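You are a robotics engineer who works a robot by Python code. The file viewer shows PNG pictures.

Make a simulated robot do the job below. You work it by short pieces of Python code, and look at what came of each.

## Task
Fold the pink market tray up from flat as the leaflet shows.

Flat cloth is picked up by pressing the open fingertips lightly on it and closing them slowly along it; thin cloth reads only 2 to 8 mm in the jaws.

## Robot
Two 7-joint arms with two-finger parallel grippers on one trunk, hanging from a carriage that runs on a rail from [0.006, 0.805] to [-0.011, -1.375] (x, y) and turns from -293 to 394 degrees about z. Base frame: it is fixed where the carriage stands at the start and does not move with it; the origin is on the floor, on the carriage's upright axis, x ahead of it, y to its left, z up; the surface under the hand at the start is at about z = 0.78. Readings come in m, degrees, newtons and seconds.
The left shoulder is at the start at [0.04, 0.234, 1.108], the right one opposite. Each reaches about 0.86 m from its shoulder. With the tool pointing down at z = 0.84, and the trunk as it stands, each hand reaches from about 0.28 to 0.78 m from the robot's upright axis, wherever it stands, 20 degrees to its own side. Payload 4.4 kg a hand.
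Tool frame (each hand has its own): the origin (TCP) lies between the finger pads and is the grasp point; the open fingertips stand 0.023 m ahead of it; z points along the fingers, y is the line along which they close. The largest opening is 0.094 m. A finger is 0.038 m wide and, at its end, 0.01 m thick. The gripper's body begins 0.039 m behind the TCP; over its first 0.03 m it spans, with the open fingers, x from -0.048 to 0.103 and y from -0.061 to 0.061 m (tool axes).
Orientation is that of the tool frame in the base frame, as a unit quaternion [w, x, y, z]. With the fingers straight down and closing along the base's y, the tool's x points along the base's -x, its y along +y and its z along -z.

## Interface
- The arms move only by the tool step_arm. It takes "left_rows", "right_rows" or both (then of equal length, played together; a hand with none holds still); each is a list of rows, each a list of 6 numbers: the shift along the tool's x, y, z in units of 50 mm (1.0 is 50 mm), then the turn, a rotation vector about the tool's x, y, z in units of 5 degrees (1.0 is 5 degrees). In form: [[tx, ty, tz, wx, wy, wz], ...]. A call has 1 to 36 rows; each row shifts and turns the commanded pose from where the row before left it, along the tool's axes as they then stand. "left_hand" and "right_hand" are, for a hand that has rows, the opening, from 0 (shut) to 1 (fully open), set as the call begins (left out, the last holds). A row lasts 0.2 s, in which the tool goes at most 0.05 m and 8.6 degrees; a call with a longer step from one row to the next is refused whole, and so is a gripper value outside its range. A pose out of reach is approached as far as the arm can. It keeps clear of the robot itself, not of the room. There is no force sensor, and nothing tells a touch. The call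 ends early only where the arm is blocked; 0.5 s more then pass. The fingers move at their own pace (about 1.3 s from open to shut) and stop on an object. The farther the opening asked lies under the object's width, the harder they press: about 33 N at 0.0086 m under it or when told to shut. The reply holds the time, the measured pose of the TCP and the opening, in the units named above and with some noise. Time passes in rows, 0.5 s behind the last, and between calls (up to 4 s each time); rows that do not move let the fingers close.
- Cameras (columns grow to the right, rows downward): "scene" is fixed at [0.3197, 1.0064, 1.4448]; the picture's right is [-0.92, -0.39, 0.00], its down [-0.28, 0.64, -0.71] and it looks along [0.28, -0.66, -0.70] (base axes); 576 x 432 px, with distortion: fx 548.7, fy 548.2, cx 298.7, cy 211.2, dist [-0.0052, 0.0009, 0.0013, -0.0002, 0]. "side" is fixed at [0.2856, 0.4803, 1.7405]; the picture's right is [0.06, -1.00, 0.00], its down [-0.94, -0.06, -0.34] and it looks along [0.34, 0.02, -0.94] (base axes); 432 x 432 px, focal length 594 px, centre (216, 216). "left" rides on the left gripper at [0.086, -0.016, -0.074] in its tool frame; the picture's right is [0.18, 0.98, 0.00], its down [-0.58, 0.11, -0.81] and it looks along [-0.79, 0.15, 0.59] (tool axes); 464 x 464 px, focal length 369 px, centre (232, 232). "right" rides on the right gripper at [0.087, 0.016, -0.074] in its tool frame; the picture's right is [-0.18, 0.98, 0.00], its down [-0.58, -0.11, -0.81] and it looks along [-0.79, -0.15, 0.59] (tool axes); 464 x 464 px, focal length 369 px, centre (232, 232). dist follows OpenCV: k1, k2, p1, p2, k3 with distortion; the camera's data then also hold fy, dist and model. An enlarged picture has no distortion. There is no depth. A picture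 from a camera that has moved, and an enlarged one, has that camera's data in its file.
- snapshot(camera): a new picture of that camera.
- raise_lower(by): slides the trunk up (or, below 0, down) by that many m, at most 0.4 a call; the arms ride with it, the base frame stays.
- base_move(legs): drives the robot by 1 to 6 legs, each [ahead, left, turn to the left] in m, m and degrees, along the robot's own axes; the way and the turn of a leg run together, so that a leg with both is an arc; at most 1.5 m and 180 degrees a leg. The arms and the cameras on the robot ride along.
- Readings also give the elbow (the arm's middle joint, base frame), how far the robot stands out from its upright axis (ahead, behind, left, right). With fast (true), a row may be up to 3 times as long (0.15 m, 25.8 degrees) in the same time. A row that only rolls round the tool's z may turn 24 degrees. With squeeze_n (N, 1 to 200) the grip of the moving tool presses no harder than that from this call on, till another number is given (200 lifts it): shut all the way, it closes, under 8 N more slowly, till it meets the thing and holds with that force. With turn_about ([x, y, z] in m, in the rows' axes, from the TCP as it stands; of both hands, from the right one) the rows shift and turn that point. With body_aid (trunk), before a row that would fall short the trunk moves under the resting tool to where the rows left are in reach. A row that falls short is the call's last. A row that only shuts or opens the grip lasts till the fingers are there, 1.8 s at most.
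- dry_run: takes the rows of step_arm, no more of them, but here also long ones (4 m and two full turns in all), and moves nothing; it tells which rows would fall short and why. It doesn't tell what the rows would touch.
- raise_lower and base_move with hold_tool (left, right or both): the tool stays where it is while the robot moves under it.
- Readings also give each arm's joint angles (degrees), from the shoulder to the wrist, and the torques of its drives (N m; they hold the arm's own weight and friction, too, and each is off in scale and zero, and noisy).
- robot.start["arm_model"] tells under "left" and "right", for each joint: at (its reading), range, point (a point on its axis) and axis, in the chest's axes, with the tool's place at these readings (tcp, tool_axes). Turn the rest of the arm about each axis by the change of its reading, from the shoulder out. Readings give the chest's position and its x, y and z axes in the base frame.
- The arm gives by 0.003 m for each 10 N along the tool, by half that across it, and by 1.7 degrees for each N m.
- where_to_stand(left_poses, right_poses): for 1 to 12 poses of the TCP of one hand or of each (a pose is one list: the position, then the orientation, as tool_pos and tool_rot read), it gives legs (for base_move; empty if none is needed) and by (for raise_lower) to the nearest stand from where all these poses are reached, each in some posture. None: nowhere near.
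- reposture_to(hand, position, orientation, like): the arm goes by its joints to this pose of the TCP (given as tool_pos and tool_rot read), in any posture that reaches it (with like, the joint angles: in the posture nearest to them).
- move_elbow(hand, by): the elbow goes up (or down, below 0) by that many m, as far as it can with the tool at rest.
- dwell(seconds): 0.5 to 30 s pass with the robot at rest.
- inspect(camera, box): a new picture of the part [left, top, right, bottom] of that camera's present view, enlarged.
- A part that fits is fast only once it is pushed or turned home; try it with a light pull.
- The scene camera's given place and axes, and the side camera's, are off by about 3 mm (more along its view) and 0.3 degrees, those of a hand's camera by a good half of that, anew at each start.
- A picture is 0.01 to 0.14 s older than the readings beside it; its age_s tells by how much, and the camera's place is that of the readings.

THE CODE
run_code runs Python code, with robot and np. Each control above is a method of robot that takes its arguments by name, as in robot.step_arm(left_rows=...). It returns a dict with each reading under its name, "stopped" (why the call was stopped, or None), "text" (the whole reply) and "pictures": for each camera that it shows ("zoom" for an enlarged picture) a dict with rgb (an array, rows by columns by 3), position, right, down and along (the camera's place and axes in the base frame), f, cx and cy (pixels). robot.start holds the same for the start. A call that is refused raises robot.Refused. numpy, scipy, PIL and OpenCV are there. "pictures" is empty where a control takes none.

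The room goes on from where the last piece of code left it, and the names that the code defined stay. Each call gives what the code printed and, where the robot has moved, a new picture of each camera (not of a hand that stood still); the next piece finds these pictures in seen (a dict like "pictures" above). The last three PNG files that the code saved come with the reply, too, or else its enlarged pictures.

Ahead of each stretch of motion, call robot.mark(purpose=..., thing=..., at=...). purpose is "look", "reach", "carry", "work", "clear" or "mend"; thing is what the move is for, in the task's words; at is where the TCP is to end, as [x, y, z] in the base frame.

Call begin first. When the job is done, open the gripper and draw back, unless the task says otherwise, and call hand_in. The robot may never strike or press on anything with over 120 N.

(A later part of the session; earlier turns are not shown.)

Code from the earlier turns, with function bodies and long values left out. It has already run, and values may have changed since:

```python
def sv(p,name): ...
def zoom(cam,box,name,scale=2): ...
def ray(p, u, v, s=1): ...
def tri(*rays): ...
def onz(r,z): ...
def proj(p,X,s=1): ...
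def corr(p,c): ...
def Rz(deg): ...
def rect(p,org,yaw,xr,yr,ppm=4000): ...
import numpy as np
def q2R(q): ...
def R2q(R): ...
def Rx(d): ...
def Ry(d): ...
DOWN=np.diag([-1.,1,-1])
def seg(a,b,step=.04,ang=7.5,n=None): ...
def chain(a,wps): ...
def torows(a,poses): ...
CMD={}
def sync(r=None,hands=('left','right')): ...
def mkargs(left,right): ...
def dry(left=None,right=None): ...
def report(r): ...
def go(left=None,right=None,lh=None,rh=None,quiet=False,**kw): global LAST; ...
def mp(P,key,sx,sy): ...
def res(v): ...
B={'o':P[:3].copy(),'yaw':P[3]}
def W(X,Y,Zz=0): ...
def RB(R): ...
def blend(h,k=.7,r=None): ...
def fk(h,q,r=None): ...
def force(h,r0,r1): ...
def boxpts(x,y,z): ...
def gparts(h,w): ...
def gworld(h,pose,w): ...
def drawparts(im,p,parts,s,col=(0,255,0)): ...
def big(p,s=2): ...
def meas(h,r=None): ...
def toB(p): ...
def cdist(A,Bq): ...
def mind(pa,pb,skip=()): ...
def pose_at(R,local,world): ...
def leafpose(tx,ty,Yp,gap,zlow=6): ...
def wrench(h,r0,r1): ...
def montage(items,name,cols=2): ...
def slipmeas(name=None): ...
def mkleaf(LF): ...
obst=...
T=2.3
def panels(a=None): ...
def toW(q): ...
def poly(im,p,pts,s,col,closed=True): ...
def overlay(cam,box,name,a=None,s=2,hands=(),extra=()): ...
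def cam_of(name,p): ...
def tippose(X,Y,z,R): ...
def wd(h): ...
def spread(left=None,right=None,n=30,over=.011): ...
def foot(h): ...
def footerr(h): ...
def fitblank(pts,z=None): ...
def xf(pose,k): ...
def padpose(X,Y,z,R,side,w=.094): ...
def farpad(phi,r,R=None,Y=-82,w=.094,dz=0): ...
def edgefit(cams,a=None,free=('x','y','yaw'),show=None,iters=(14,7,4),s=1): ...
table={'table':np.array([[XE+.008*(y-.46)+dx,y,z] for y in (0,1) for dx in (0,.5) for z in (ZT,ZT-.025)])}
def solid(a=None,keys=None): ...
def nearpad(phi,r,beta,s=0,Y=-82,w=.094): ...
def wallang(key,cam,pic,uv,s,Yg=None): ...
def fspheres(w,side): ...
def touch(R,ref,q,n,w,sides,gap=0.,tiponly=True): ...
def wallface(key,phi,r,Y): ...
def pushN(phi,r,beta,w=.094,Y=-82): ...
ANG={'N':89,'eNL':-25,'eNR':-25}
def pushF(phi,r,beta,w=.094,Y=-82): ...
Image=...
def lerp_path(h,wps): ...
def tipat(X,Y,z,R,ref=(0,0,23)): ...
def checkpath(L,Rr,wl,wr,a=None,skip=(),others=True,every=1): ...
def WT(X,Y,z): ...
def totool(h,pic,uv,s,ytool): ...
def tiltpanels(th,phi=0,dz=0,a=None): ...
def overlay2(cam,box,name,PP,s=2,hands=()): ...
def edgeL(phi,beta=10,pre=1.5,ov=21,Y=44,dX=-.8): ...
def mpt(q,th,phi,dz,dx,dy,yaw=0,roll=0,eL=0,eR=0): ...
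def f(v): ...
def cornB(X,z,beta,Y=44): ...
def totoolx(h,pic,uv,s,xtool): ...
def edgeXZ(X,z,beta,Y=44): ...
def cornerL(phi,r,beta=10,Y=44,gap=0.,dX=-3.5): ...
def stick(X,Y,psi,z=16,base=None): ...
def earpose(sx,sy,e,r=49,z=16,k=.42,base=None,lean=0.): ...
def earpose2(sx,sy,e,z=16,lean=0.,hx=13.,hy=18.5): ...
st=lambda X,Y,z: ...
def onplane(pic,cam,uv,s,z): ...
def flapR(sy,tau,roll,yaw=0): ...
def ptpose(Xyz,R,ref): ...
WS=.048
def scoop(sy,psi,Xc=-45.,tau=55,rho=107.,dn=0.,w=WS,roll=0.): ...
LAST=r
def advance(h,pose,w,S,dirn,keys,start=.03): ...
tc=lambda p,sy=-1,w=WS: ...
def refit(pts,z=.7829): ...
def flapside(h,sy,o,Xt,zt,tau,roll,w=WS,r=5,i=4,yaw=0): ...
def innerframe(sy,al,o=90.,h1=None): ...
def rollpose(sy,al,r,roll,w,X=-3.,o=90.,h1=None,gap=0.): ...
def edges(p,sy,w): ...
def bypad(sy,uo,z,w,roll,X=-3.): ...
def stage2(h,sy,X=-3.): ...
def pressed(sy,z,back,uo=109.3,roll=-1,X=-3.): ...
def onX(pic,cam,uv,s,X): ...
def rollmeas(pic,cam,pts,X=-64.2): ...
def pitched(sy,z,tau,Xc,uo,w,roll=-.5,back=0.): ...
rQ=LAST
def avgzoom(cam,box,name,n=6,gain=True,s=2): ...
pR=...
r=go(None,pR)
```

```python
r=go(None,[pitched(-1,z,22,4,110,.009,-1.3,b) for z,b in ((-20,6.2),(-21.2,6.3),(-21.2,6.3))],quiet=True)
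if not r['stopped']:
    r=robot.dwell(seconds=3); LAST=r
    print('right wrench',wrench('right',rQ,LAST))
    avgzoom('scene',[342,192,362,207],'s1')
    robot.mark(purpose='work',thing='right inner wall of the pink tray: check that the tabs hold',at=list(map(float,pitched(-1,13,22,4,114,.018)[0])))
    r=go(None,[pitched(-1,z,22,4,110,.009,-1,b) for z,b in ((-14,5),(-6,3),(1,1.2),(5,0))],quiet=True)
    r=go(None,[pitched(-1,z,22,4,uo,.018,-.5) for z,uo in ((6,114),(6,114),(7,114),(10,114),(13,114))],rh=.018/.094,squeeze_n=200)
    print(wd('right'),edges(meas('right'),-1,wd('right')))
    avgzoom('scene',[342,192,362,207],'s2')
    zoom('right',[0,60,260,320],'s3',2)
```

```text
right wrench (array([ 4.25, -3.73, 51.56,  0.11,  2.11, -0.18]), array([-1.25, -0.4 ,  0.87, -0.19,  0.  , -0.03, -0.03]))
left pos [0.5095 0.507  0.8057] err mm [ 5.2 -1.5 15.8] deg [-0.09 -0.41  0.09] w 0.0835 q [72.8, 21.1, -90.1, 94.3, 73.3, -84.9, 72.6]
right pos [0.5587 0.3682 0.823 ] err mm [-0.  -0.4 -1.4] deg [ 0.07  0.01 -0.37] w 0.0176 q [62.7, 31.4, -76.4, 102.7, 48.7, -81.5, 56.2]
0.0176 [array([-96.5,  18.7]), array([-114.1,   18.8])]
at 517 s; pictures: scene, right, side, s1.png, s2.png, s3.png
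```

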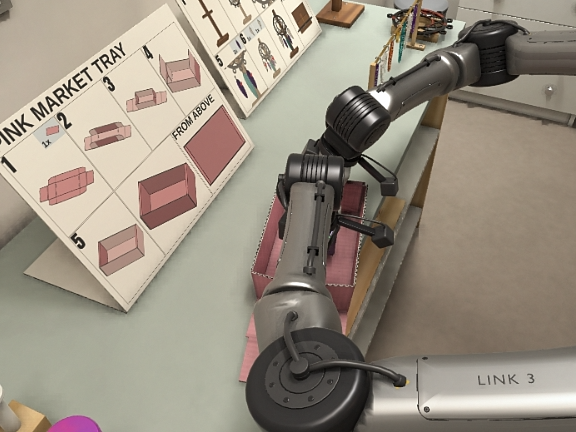

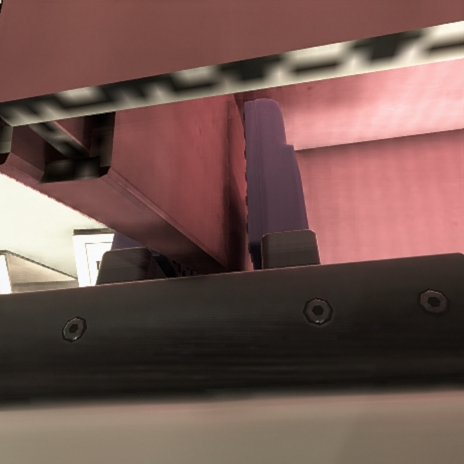

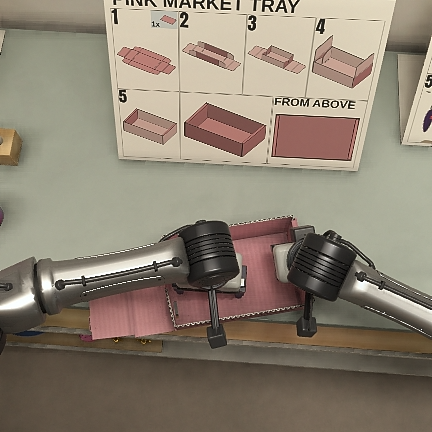

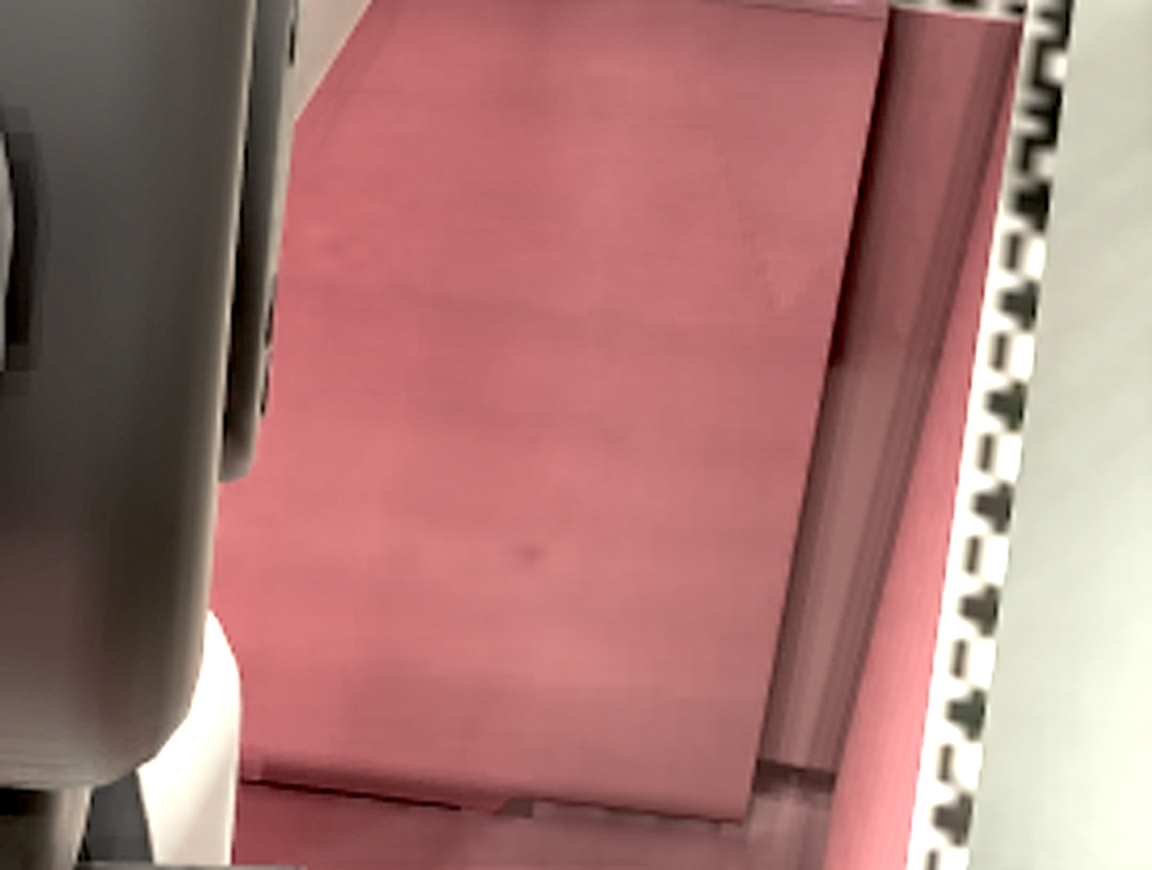

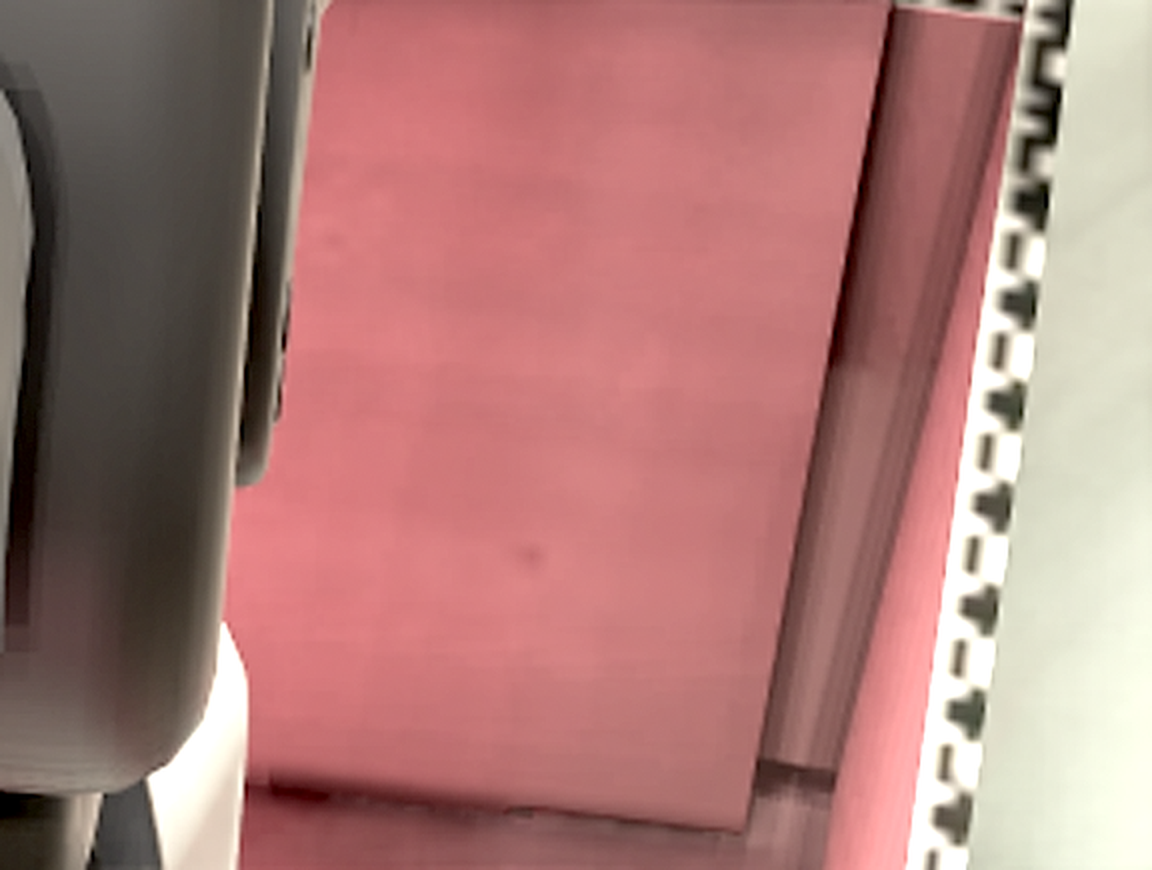

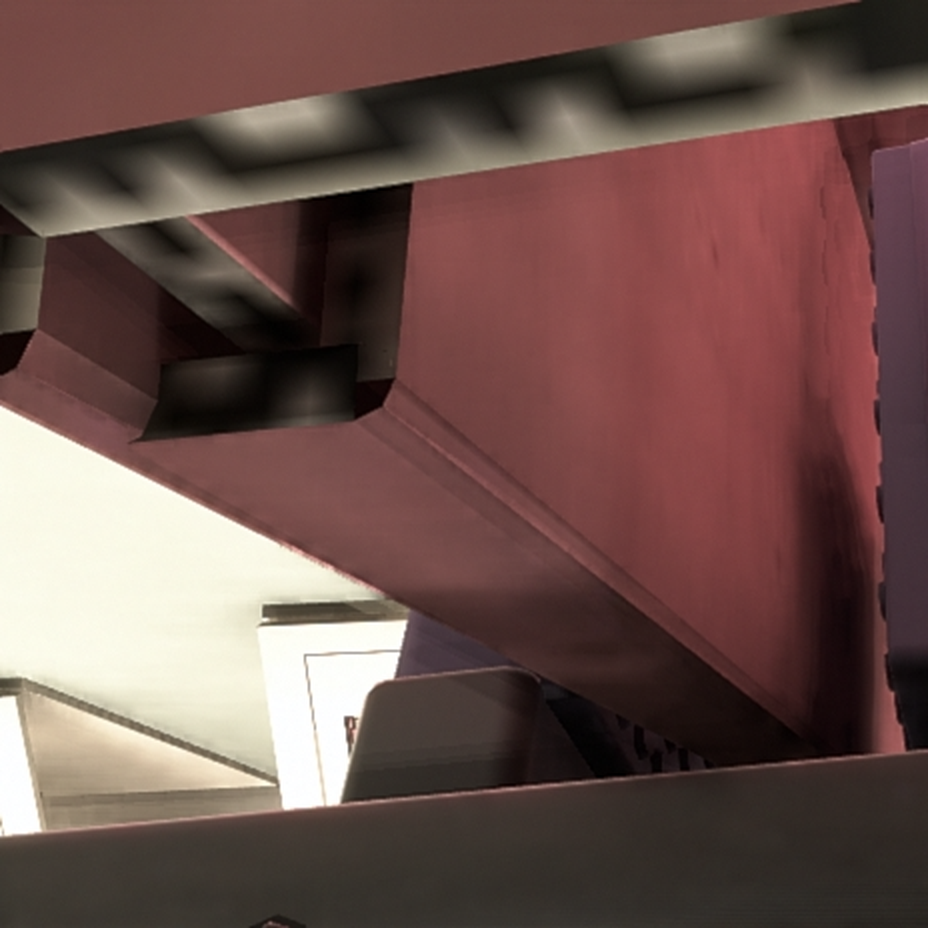

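```python
ANG.update(oR=90,rR=89,iR=91,eFR=90,eNR=90,N=84.5,F=84.5)
XS=-30.
def endscoop(psi,roll,w,gap=0.,tau=0.,ov=22.,rho=133.,X=XS):
    """left inner finger's back under the end of the left flap"""
    a=np.radians(psi); b=np.radians(roll); c=np.array([107.7+rho*np.cos(a),-T/2+rho*np.sin(a)])+(1.2+gap)*np.array([np.cos(b),-np.sin(b)])
    return ptpose((X+19,c[0],c[1]),flapR(1,tau,roll),(-19,-(w*500+13.5),23-ov))
W0=.022
s0=endscoop(0,45,W0,gap=4); pre=(s0[0]-s0[1][:,2]*.035,s0[1])
print(toB(s0[0]),toB(pre[0]))
for nm,p in (('s0',s0),('pre',pre),('c',endscoop(0,45,W0)),('10',endscoop(10,43,W0))):
    g=gworld('left',p,W0); print(nm,mind(g,solid(ANG)),mind(g,table),mind(g,obst))
savedCMD=dict(CMD)
cL=toB(meas('left')[0]); RLm=CMD['left'][1]
up1=(W(cL[0],cL[1],23+2),RLm); up2=(W(cL[0],cL[1],23+36),RLm); up3=(W(cL[0]-2,cL[1]+6,23+72),RLm)
midL=ptpose((-15,150,82),RB(Rz(-7)@Rx(-14)@DOWN),(0,0,23))
mid2L=ptpose((XS,262,42),flapR(1,0,40),(0,0,23))
pL=[up1,up2,up3]+chain(up3,[(*midL,dict(n=3)),(*mid2L,dict(n=5)),(*pre,dict(n=3))])
WH=.070
holdR=lambda X,Y,z,tau=0: ptpose((X,Y,z),RB(Ry(-tau)@DOWN),(0,0,23))
pR=[CMD['right']]+[holdR(21,-105.3,42,21),holdR(18,-105.3,66,17),holdR(14,-104,80,11),holdR(9,-92,80,5),holdR(5,-68,78,1),holdR(3,-46,72,0),holdR(2,-39,52,0),holdR(2,-38,28,0),holdR(2,-38,12,0),holdR(2,-38,6,0)]
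for i in range(len(pL)):
    gl=gworld('left',pL[i],.084 if i<4 else .05 if i<7 else W0); gr=gworld('right',pR[min(i,len(pR)-1)],.018 if i<4 else WH)
    S=solid(ANG); print(i,mind(gl,gr)[0],mind(gl,S),mind(gr,S),mind(gl,{**table,**obst}))
r=dry(pL,pR)
```

```text
[-30.     262.4082 -21.444 ] [-30.     287.1569   3.3048]
s0 (np.float64(3.1), 'finm', 'iL') (np.float64(2.8), 'tipm', 'table') (np.float64(117.1), 'wrist', 'bottle')
pre (np.float64(14.4), 'tipm', 'iL') (np.float64(9.4), 'tipm', 'table') (np.float64(113.8), 'wrist', 'bottle')
c (np.float64(0.0), 'finm', 'iL') (np.float64(2.1), 'tipm', 'table') (np.float64(117.5), 'wrist', 'bottle')
10 (np.float64(0.0), 'tipm', 'iL') (np.float64(2.9), 'tipm', 'table') (np.float64(118.4), 'wrist', 'bottle')
0 39.9 (np.float64(1.9), 'tipm', 'base') (np.float64(3.7), 'rail', 'rR') (np.float64(4.2), 'tipm', 'table')
1 39.4 (np.float64(9.7), 'finp', 'eNL') (np.float64(3.6), 'finp', 'iR') (np.float64(38.2), 'tipm', 'table')
2 42.4 (np.float64(21.2), 'tipp', 'eNL') (np.float64(3.6), 'tipp', 'iR') (np.float64(74.2), 'tipm', 'table')
3 84.1 (np.float64(17.9), 'tipp', 'eFL') (np.float64(13.6), 'tipm', 'rR') (np.float64(73.3), 'tipp', 'table')
4 120.6 (np.float64(25.4), 'tipm', 'eNL') (np.float64(23.8), 'tipm', 'oR') (np.float64(75.1), 'tipp', 'table')
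5 133.1 (np.float64(31.5), 'tipm', 'eNL') (np.float64(13.8), 'tipm', 'rR') (np.float64(75.8), 'tipp', 'table')
6 134.6 (np.float64(40.1), 'tipm', 'eNL') (np.float64(12.8), 'tipm', 'iR') (np.float64(64.4), 'tipp', 'table')
7 164.1 (np.float64(56.7), 'tipp', 'iL') (np.float64(13.9), 'finm', 'iR') (np.float64(59.2), 'tipp', 'table')
8 186.8 (np.float64(47.0), 'tipp', 'iL') (np.float64(12.9), 'finm', 'iR') (np.float64(49.5), 'tipp', 'table')
9 210.7 (np.float64(40.4), 'tipp', 'iL') (np.float64(12.0), 'tipp', 'base') (np.float64(40.4), 'tipp', 'table')
10 234.9 (np.float64(45.2), 'tipp', 'iL') (np.float64(6.0), 'tipp', 'base') (np.float64(33.8), 'tipp', 'table')
11 238.3 (np.float64(34.4), 'tipm', 'iL') (np.float64(6.0), 'tipp', 'base') (np.float64(18.9), 'tipp', 'table')
12 241.7 (np.float64(21.8), 'tipm', 'iL') (np.float64(6.0), 'tipp', 'base') (np.float64(13.5), 'tipp', 'table')
13 246.0 (np.float64(14.4), 'tipm', 'iL') (np.float64(6.0), 'tipp', 'base') (np.float64(9.4), 'tipm', 'table')
every row is in reach
at 517 s; pictures: scene, side
```

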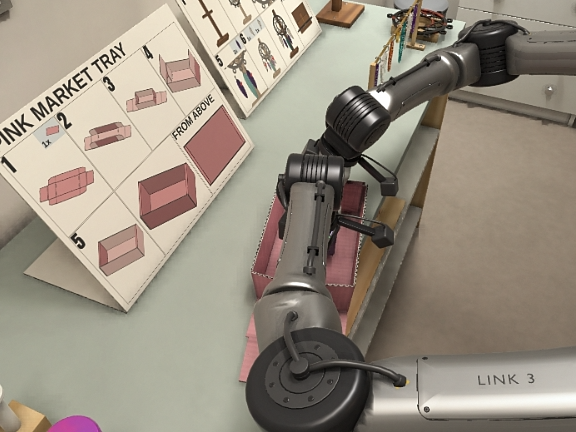

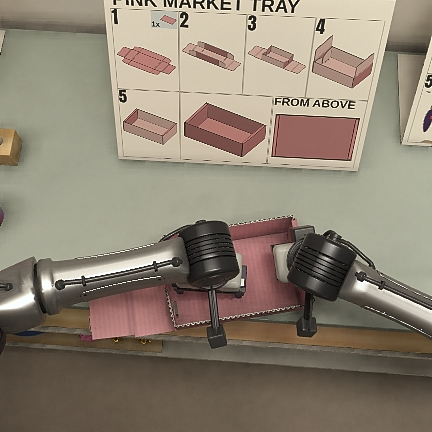

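```python
XS=-35.
s0=endscoop(0,45,W0,gap=4,X=XS); pre=(s0[0]-s0[1][:,2]*.035,s0[1])
mid2L=ptpose((XS,262,42),flapR(1,0,40),(0,0,23))
pL=[up1,up2,up3]+chain(up3,[(*midL,dict(n=3)),(*mid2L,dict(n=5)),(*pre,dict(n=3))])
robot.mark(purpose='clear',thing='floor and right end wall of the pink tray',at=list(map(float,up2[0])))
r=go(pL[:2],pR[:2],quiet=True)
robot.mark(purpose='reach',thing='left end flap and floor of the pink tray',at=list(map(float,pre[0])))
r=go(pL[2:],pR[2:],lh=W0/.094,rh=WH/.094,squeeze_n=200)
overlay('side',[70,200,350,380],'ov1',a=ANG,hands=('left','right'))
overlay('scene',[200,150,420,420],'ov2',a=ANG,hands=('left','right'))
overlay('left',[0,0,464,464],'s4',a=ANG,s=2,hands=('left',))
```

```text
left pos [0.4212 0.7376 0.7868] err mm [-0.1 -1.1  0.6] deg [-0.09 -0.3   0.03] w 0.0222 q [46.7, 70.4, -74.3, 113.5, 104.0, -38.7, 34.7]
right pos [0.5318 0.4307 0.8081] err mm [-0.8 -0.3 -3.8] deg [ 0.14 -0.21 -0.18] w 0.0703 q [65.9, 19.2, -78.0, 89.2, 67.1, -92.8, 54.7]
at 522 s; pictures: scene, right, left, side, ov1.png, ov2.png, s4.png
```

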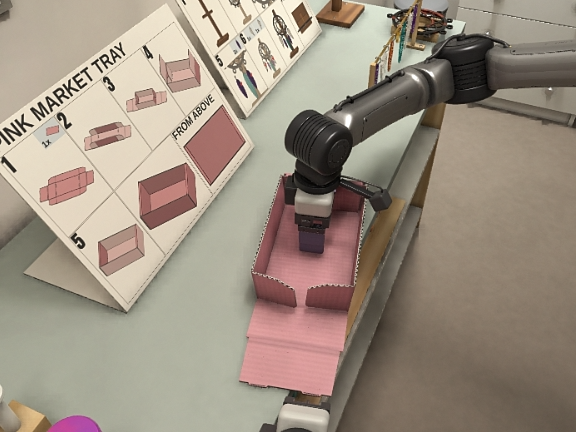

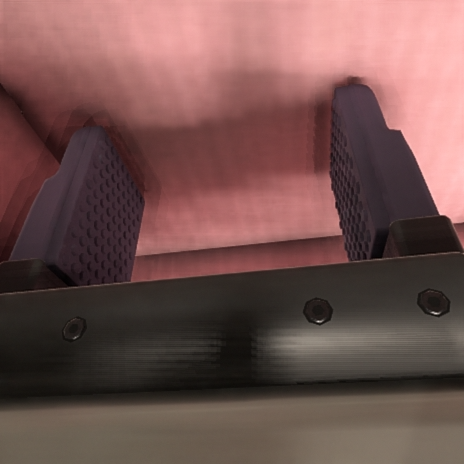

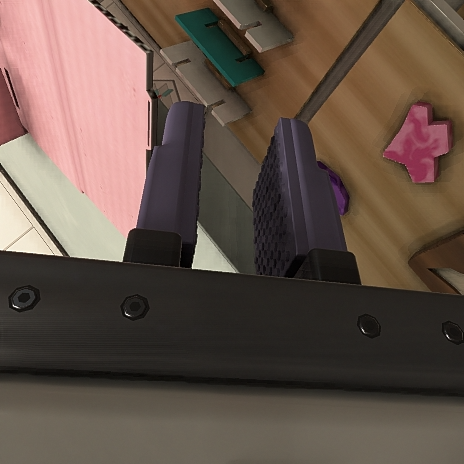

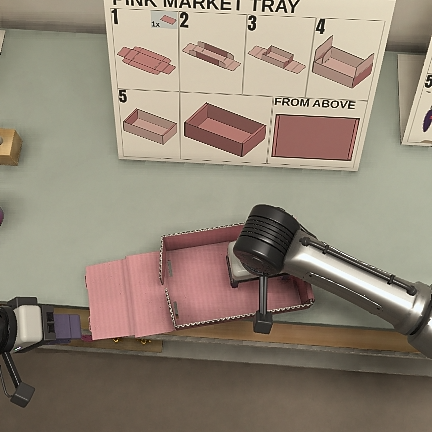

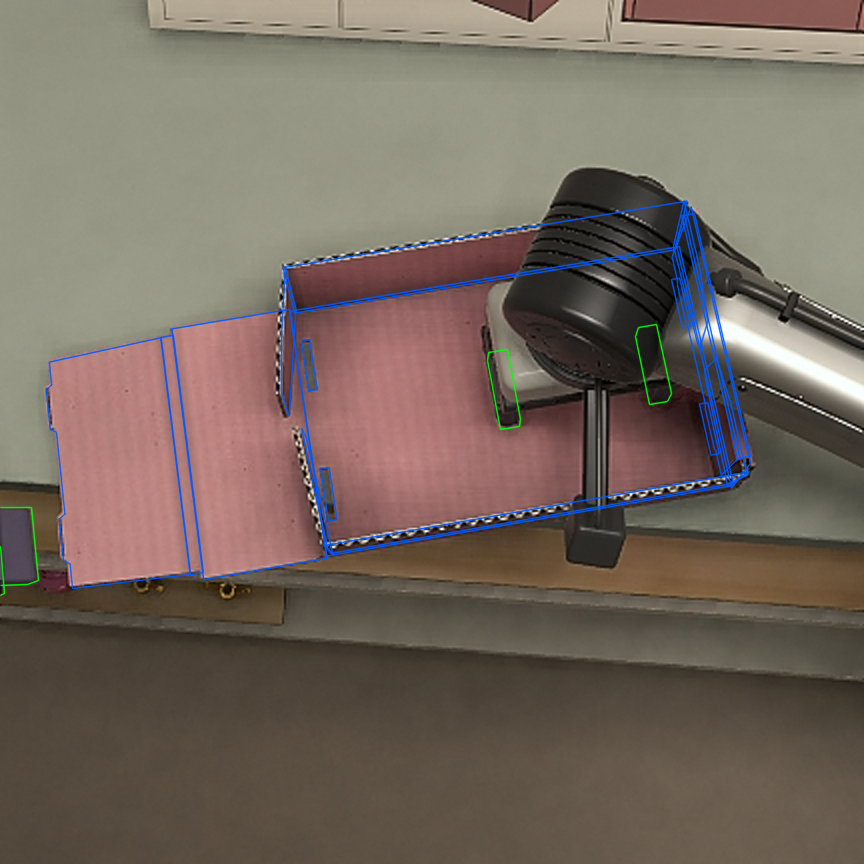

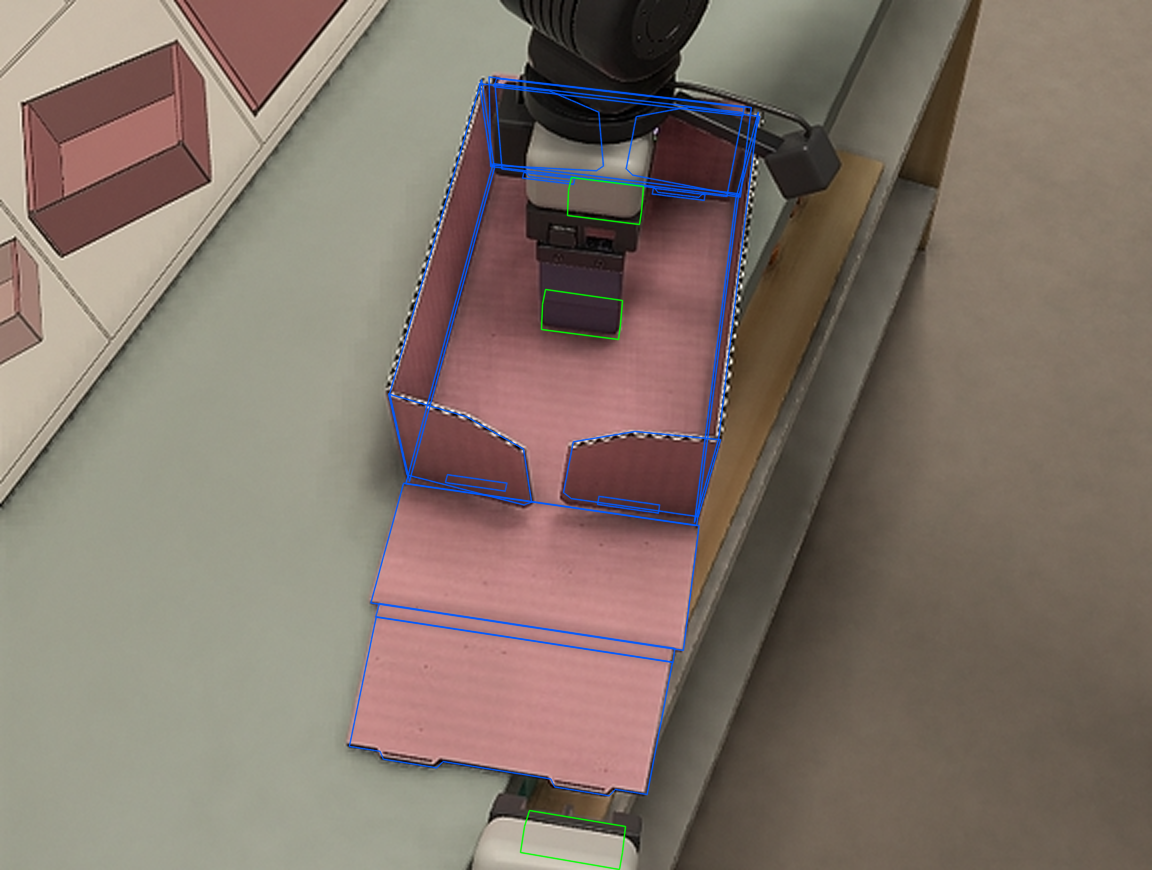

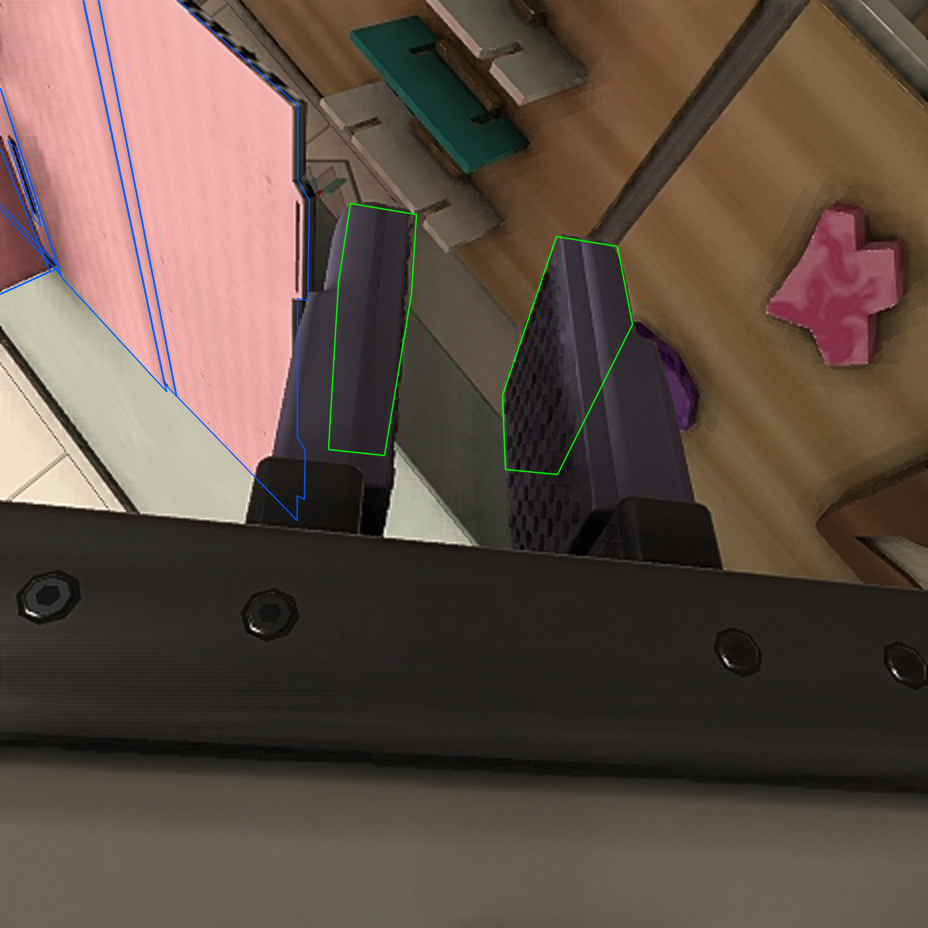

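```python
rRf=LAST; blend('right',.8); blend('left',.6)
c=toB(CMD['right'][0]); print(c); Rr_=CMD['right'][1]; zc=min(c[2]-2.5,23)
dn=lambda dz,b:(W(c[0],c[1],zc-dz)+np.array([-b/1000,0,0]),Rr_)
pR=[dn(0,0),dn(5,1.4),dn(10,2.8),dn(13,3.6)]
pL=chain(CMD['left'],[(*s0,dict(n=4))])
robot.mark(purpose='reach',thing='left end flap of the pink tray (right hand holds the floor)',at=list(map(float,s0[0])))
r=go(pL,pR); print('right wrench',wrench('right',rRf,LAST))
pL=[endscoop(p,ro,W0,X=XS,rho=132.6) for p,ro in ((1,45),(6,44),(12,43),(19,41),(27,38),(35,35),(43,31))]
robot.mark(purpose='work',thing='left end wall of the pink tray: fold up',at=list(map(float,pL[-1][0])))
r=go(pL,None)
A=dict(ANG,oL=39,rL=5,iL=4)
overlay('side',[70,200,350,380],'ov1',a=A,hands=('left','right'))
overlay('scene',[200,200,420,420],'ov2',a=A,hands=('left','right'))
overlay('left',[0,0,464,464],'s4',a=A,s=2,hands=('left',))
```

```text
[  1.3387 -38.0612  25.96  ]
left pos [0.4264 0.7143 0.7619] err mm [-0.6 -0.3  0.4] deg [-0.08 -0.4   0.07] w 0.0222 q [45.5, 66.3, -75.7, 111.7, 99.5, -36.6, 37.4]
right pos [0.5318 0.4287 0.8061] err mm [ 3.4 -2.1 13.2] deg [-0.07 -0.17 -0.04] w 0.0703 q [65.3, 19.2, -78.1, 89.5, 66.6, -92.6, 54.9]
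right wrench (array([-1.24, -2.82, 22.14, -0.14, -0.05, -0.04]), array([-0.61, -0.14,  0.39, -0.  , -0.02, -0.02, -0.01]))
left pos [0.4319 0.6854 0.86  ] err mm [-3.3  5.   0.2] deg [ 0.18 -0.19  0.02] w 0.022 q [61.4, 63.7, -75.8, 122.4, 85.1, -58.1, 66.5]
right pos [0.5318 0.4287 0.8061] err mm [ 3.4 -2.1 13.2] deg [-0.07 -0.17 -0.04] w 0.0703 q [65.2, 19.2, -78.2, 89.4, 66.5, -92.5, 54.8]
at 526 s; pictures: scene, right, left, side, ov1.png, ov2.png, s4.png
```

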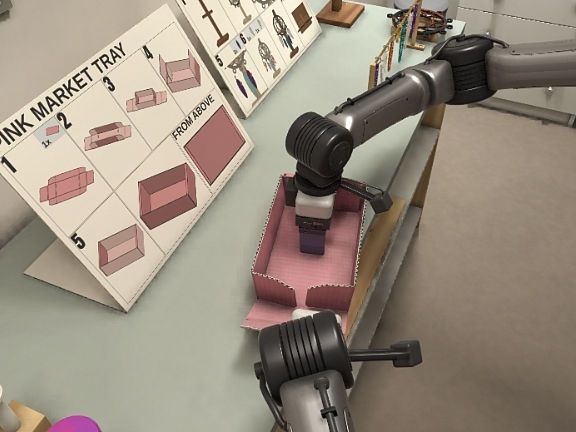

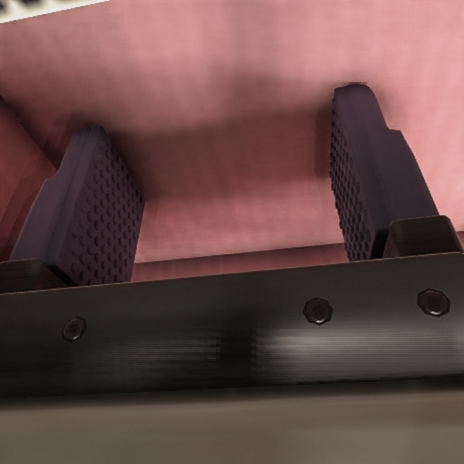

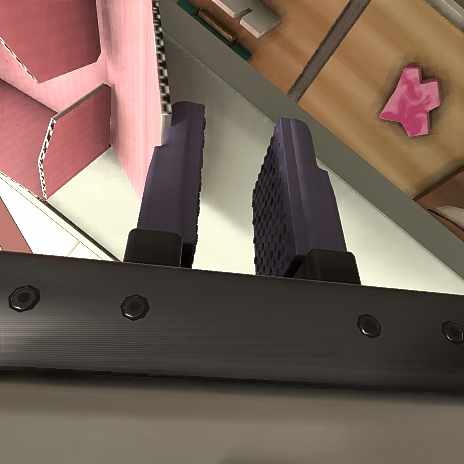

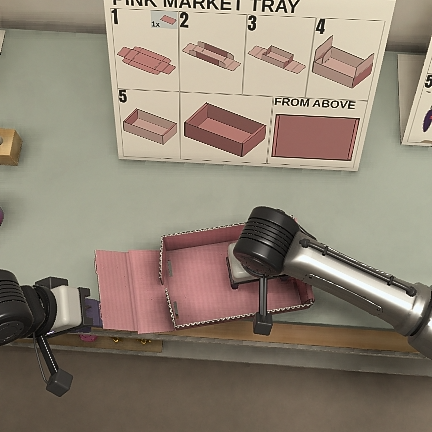

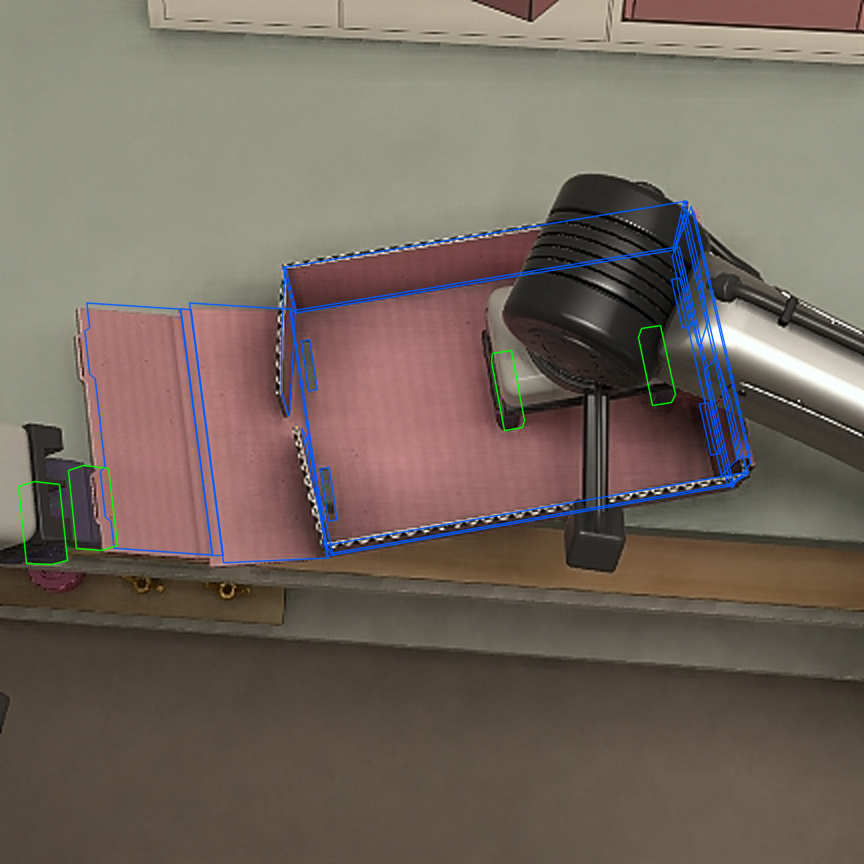

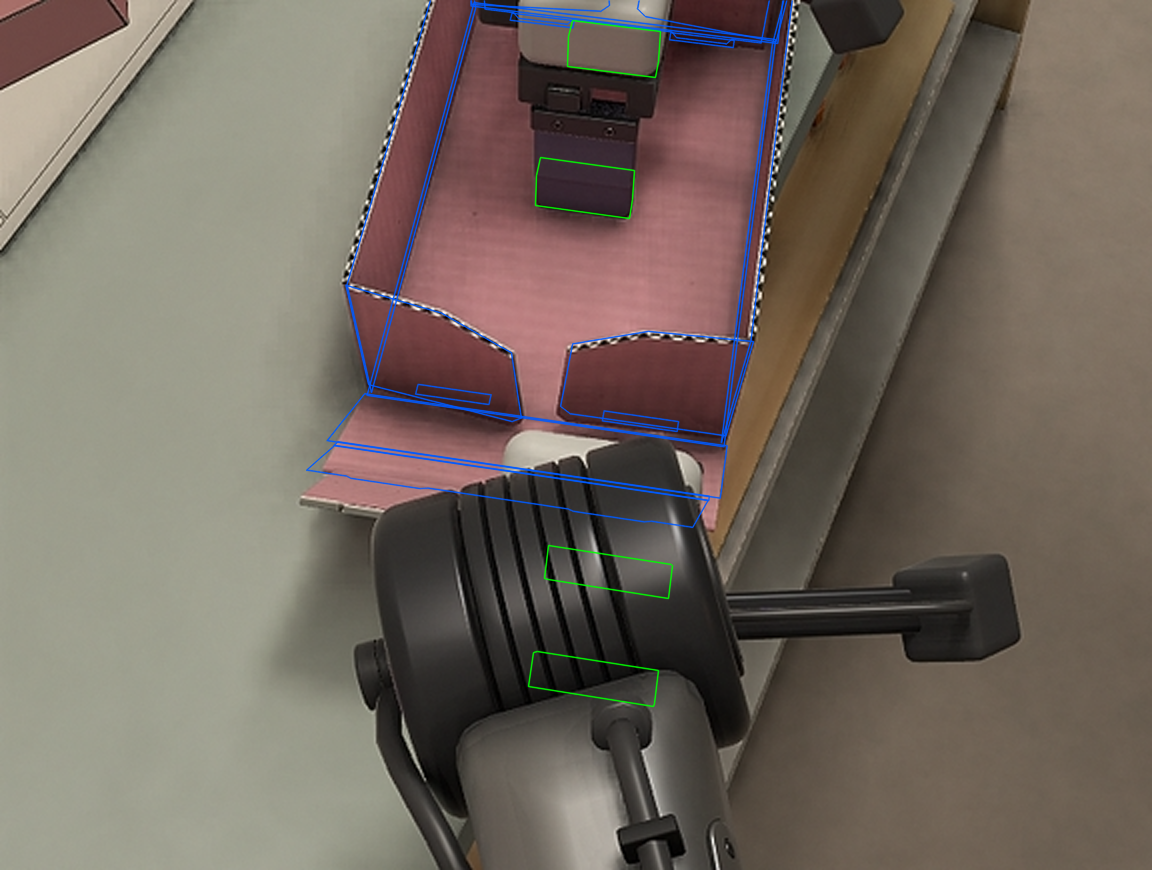

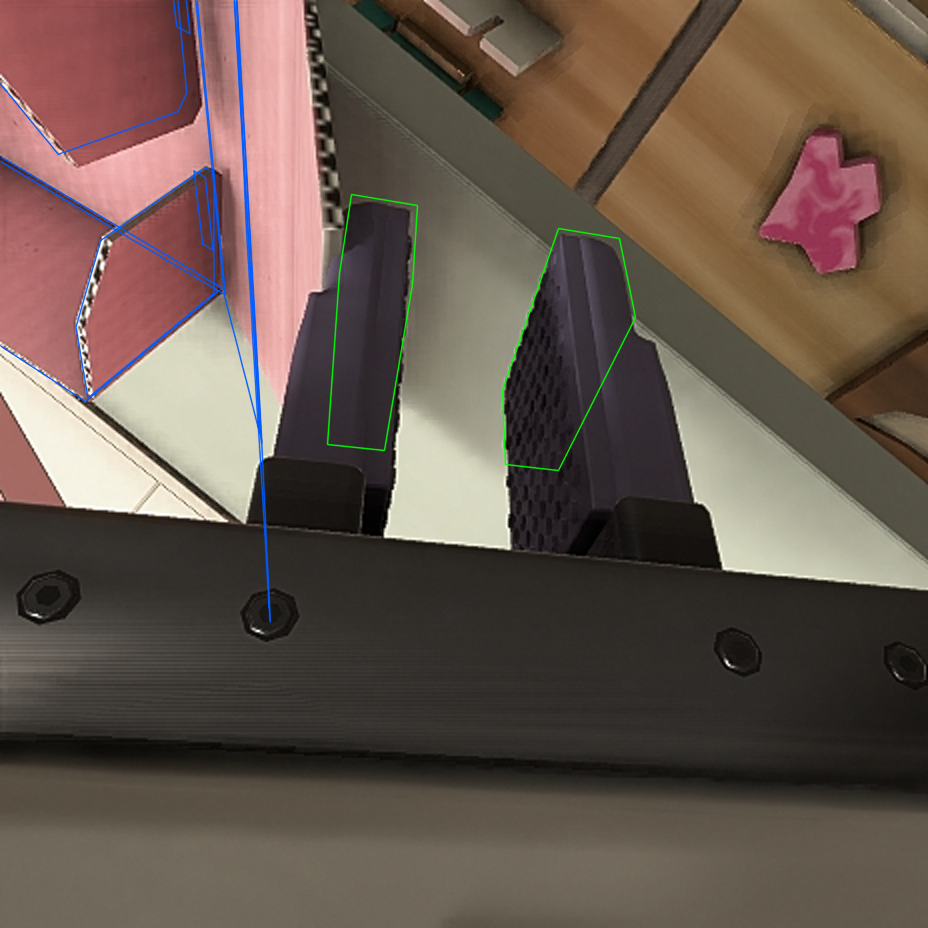

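```python
print('left wrench',wrench('left',rRf,LAST))
r=robot.dwell(seconds=0.5); LAST=r; report(r)
zoom('left',[100,40,240,180],'s3',2)
zoom('scene',[232,295,292,340],'s2',2)
zoom('side',[80,240,140,340],'s1',2)
```

```text
left wrench (array([-12.56,   9.47,  -0.49,  -1.4 ,  -1.83,   0.92]), array([-0.49,  0.35,  0.12,  0.15, -0.01,  0.03,  0.  ]))
left pos [0.432  0.685  0.8605] err mm [-3.2  4.6  0.7] deg [-0.04 -0.19  0.13] w 0.022 q [61.4, 63.6, -75.7, 122.4, 85.2, -58.1, 66.5]
right pos [0.5318 0.4287 0.8061] err mm [ 3.4 -2.1 13.2] deg [-0.07 -0.17 -0.04] w 0.0703 q [65.2, 19.2, -78.2, 89.4, 66.5, -92.5, 54.8]
at 526 s; pictures: scene, side, s3.png, s2.png, s1.png
```

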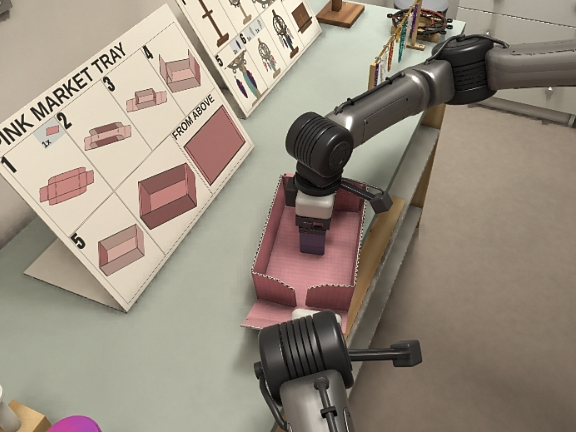

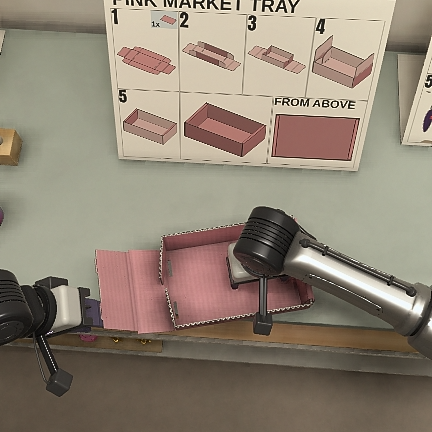

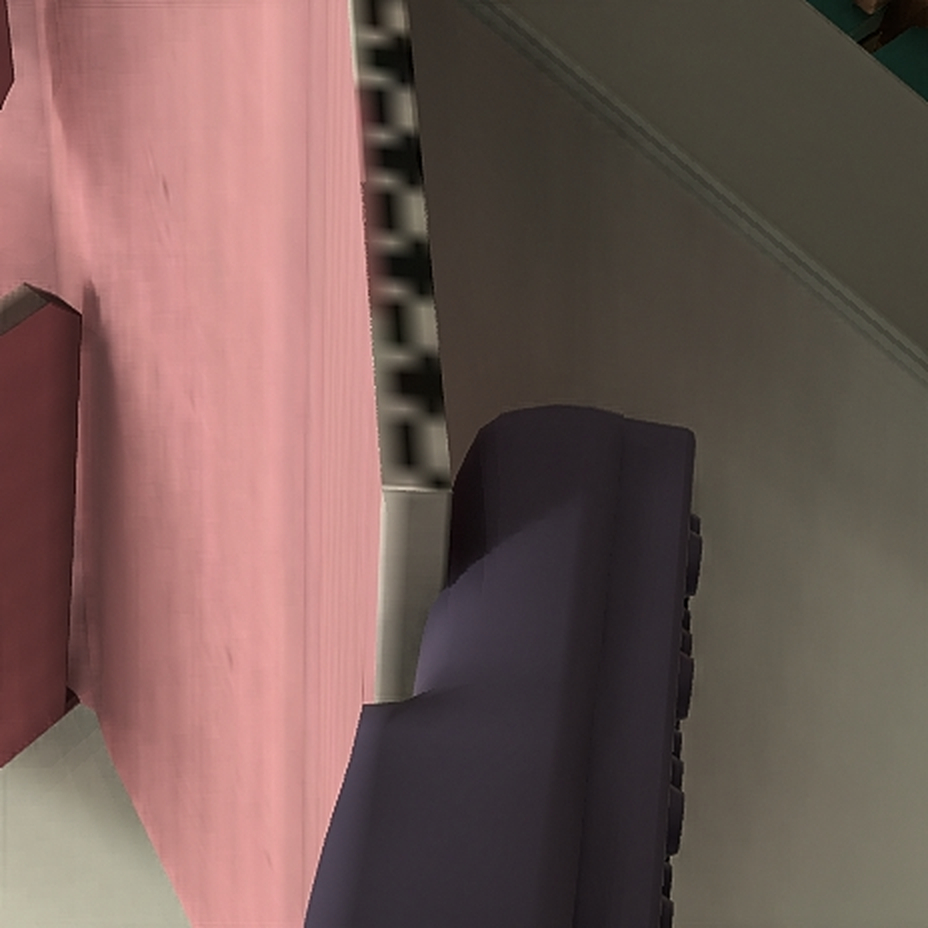

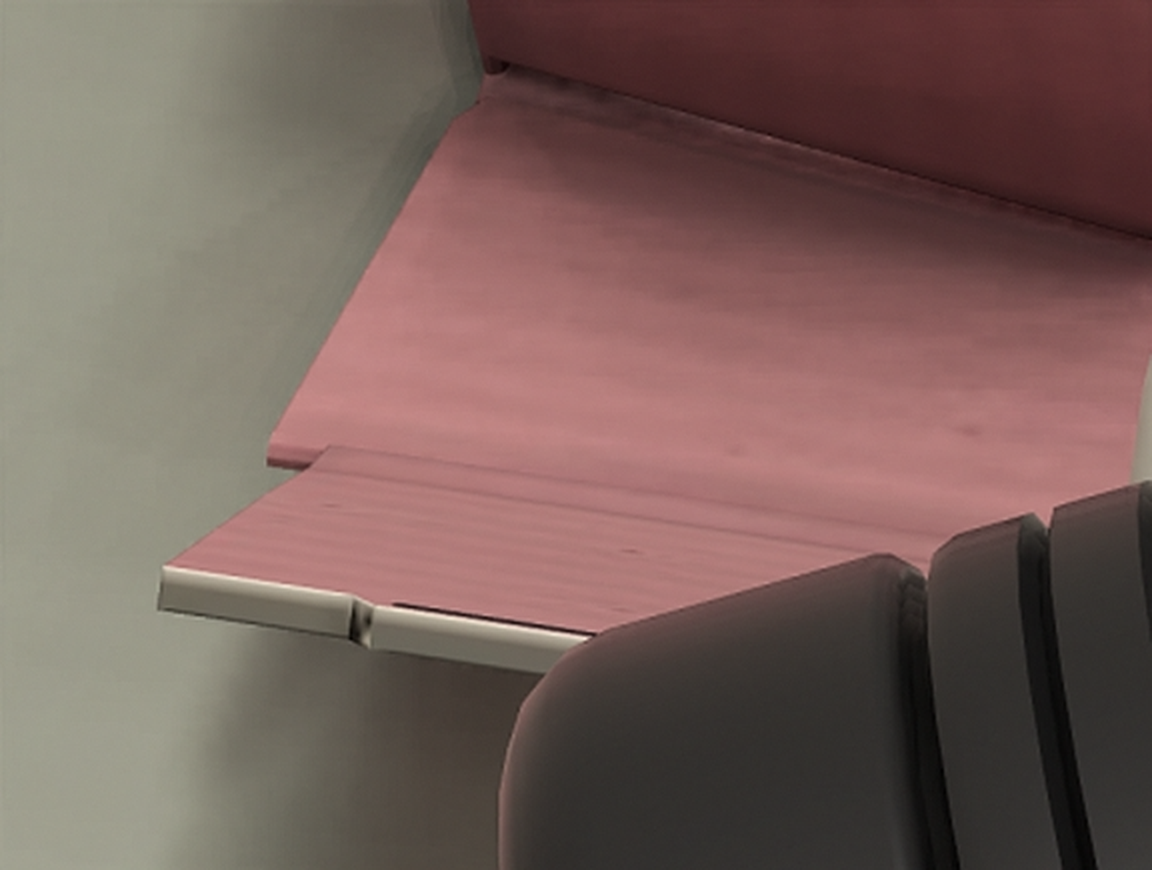

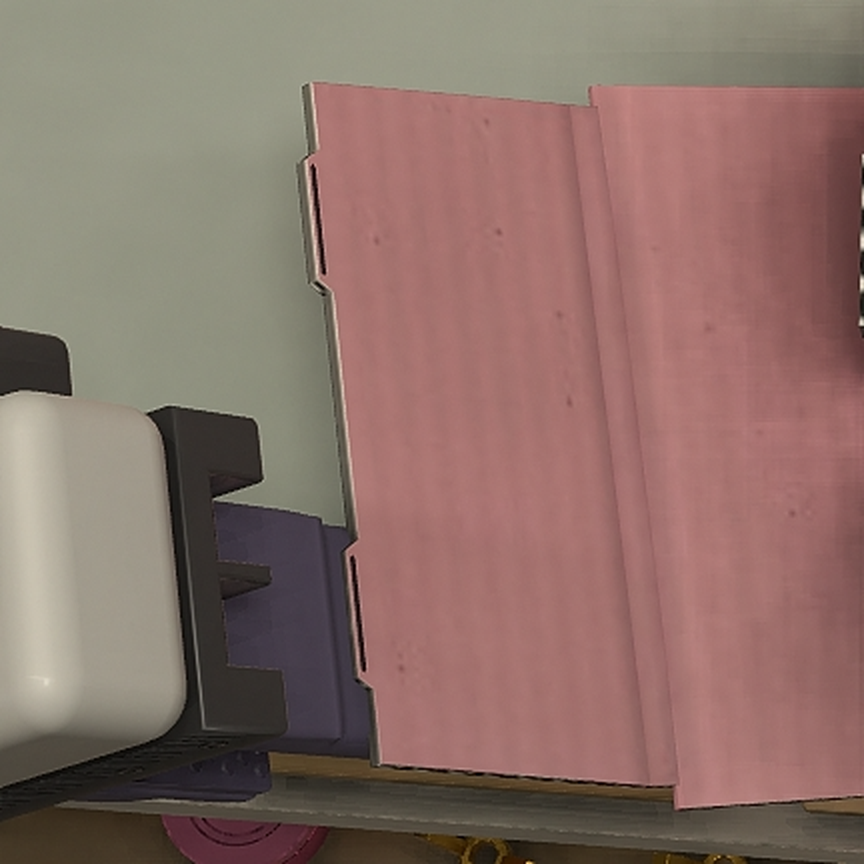

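```python
print(XS,W0,WS,ANG,B)
print(LAST['text'])
for c in ['scene','side','left']:
    p=robot.snapshot(camera=c)['pictures'][c]
    im=Image.fromarray(np.asarray(p['rgb']).astype(np.uint8)); im.resize((im.width*2,im.height*2),Image.LANCZOS).save('s_'+c+'.png')
```

```text
-35.0 0.022 0.048 {'N': 84.5, 'eNL': 86, 'eNR': 90, 'F': 84.5, 'eFL': 79, 'eFR': 90, 'oR': 90, 'rR': 89, 'iR': 91} {'o': array([0.5218, 0.4675, 0.7829]), 'yaw': np.float64(13.391513395921638)}
time: 526.1
left_tool_pos: [0.432, 0.685, 0.8605]
left_tool_rot: [0.033, -0.113, 0.957, -0.266]
left_gripper_width: 0.022
left_joint angles: [61.4, 63.6, -75.7, 122.4, 85.2, -58.1, 66.5]
left_joint torques: [12.27, 5.16, 7.6, 2.1, 0.21, 0.82, -0.02]
left_elbow: [0.2128, 1.0204, 1.0263]
right_tool_pos: [0.5318, 0.4287, 0.8061]
right_tool_rot: [0.003, -0.115, 0.993, 0.0]
right_gripper_width: 0.0703
right_joint angles: [65.2, 19.2, -78.2, 89.4, 66.5, -92.5, 54.8]
right_joint torques: [11.69, -1.43, 4.16, -0.88, 0.18, 0.86, 0.12]
right_elbow: [0.3812, 0.1423, 0.9663]
trunk travel left (down, up): [-0.327, 0.443]
robot x, y, heading: [0.0006, 0.4637, 1.1]
stands out: [0.578, 0.094, 0.63, 0.401]
chest position: [0.0032, 0.4618, 1.1123]
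chest axes: [[0.9999, 0.0151, 0.0011], [-0.0151, 0.9999, -0.0004], [-0.0011, 0.0003, 1.0]]
at 526 s; pictures: s_scene.png, s_side.png, s_left.png
```

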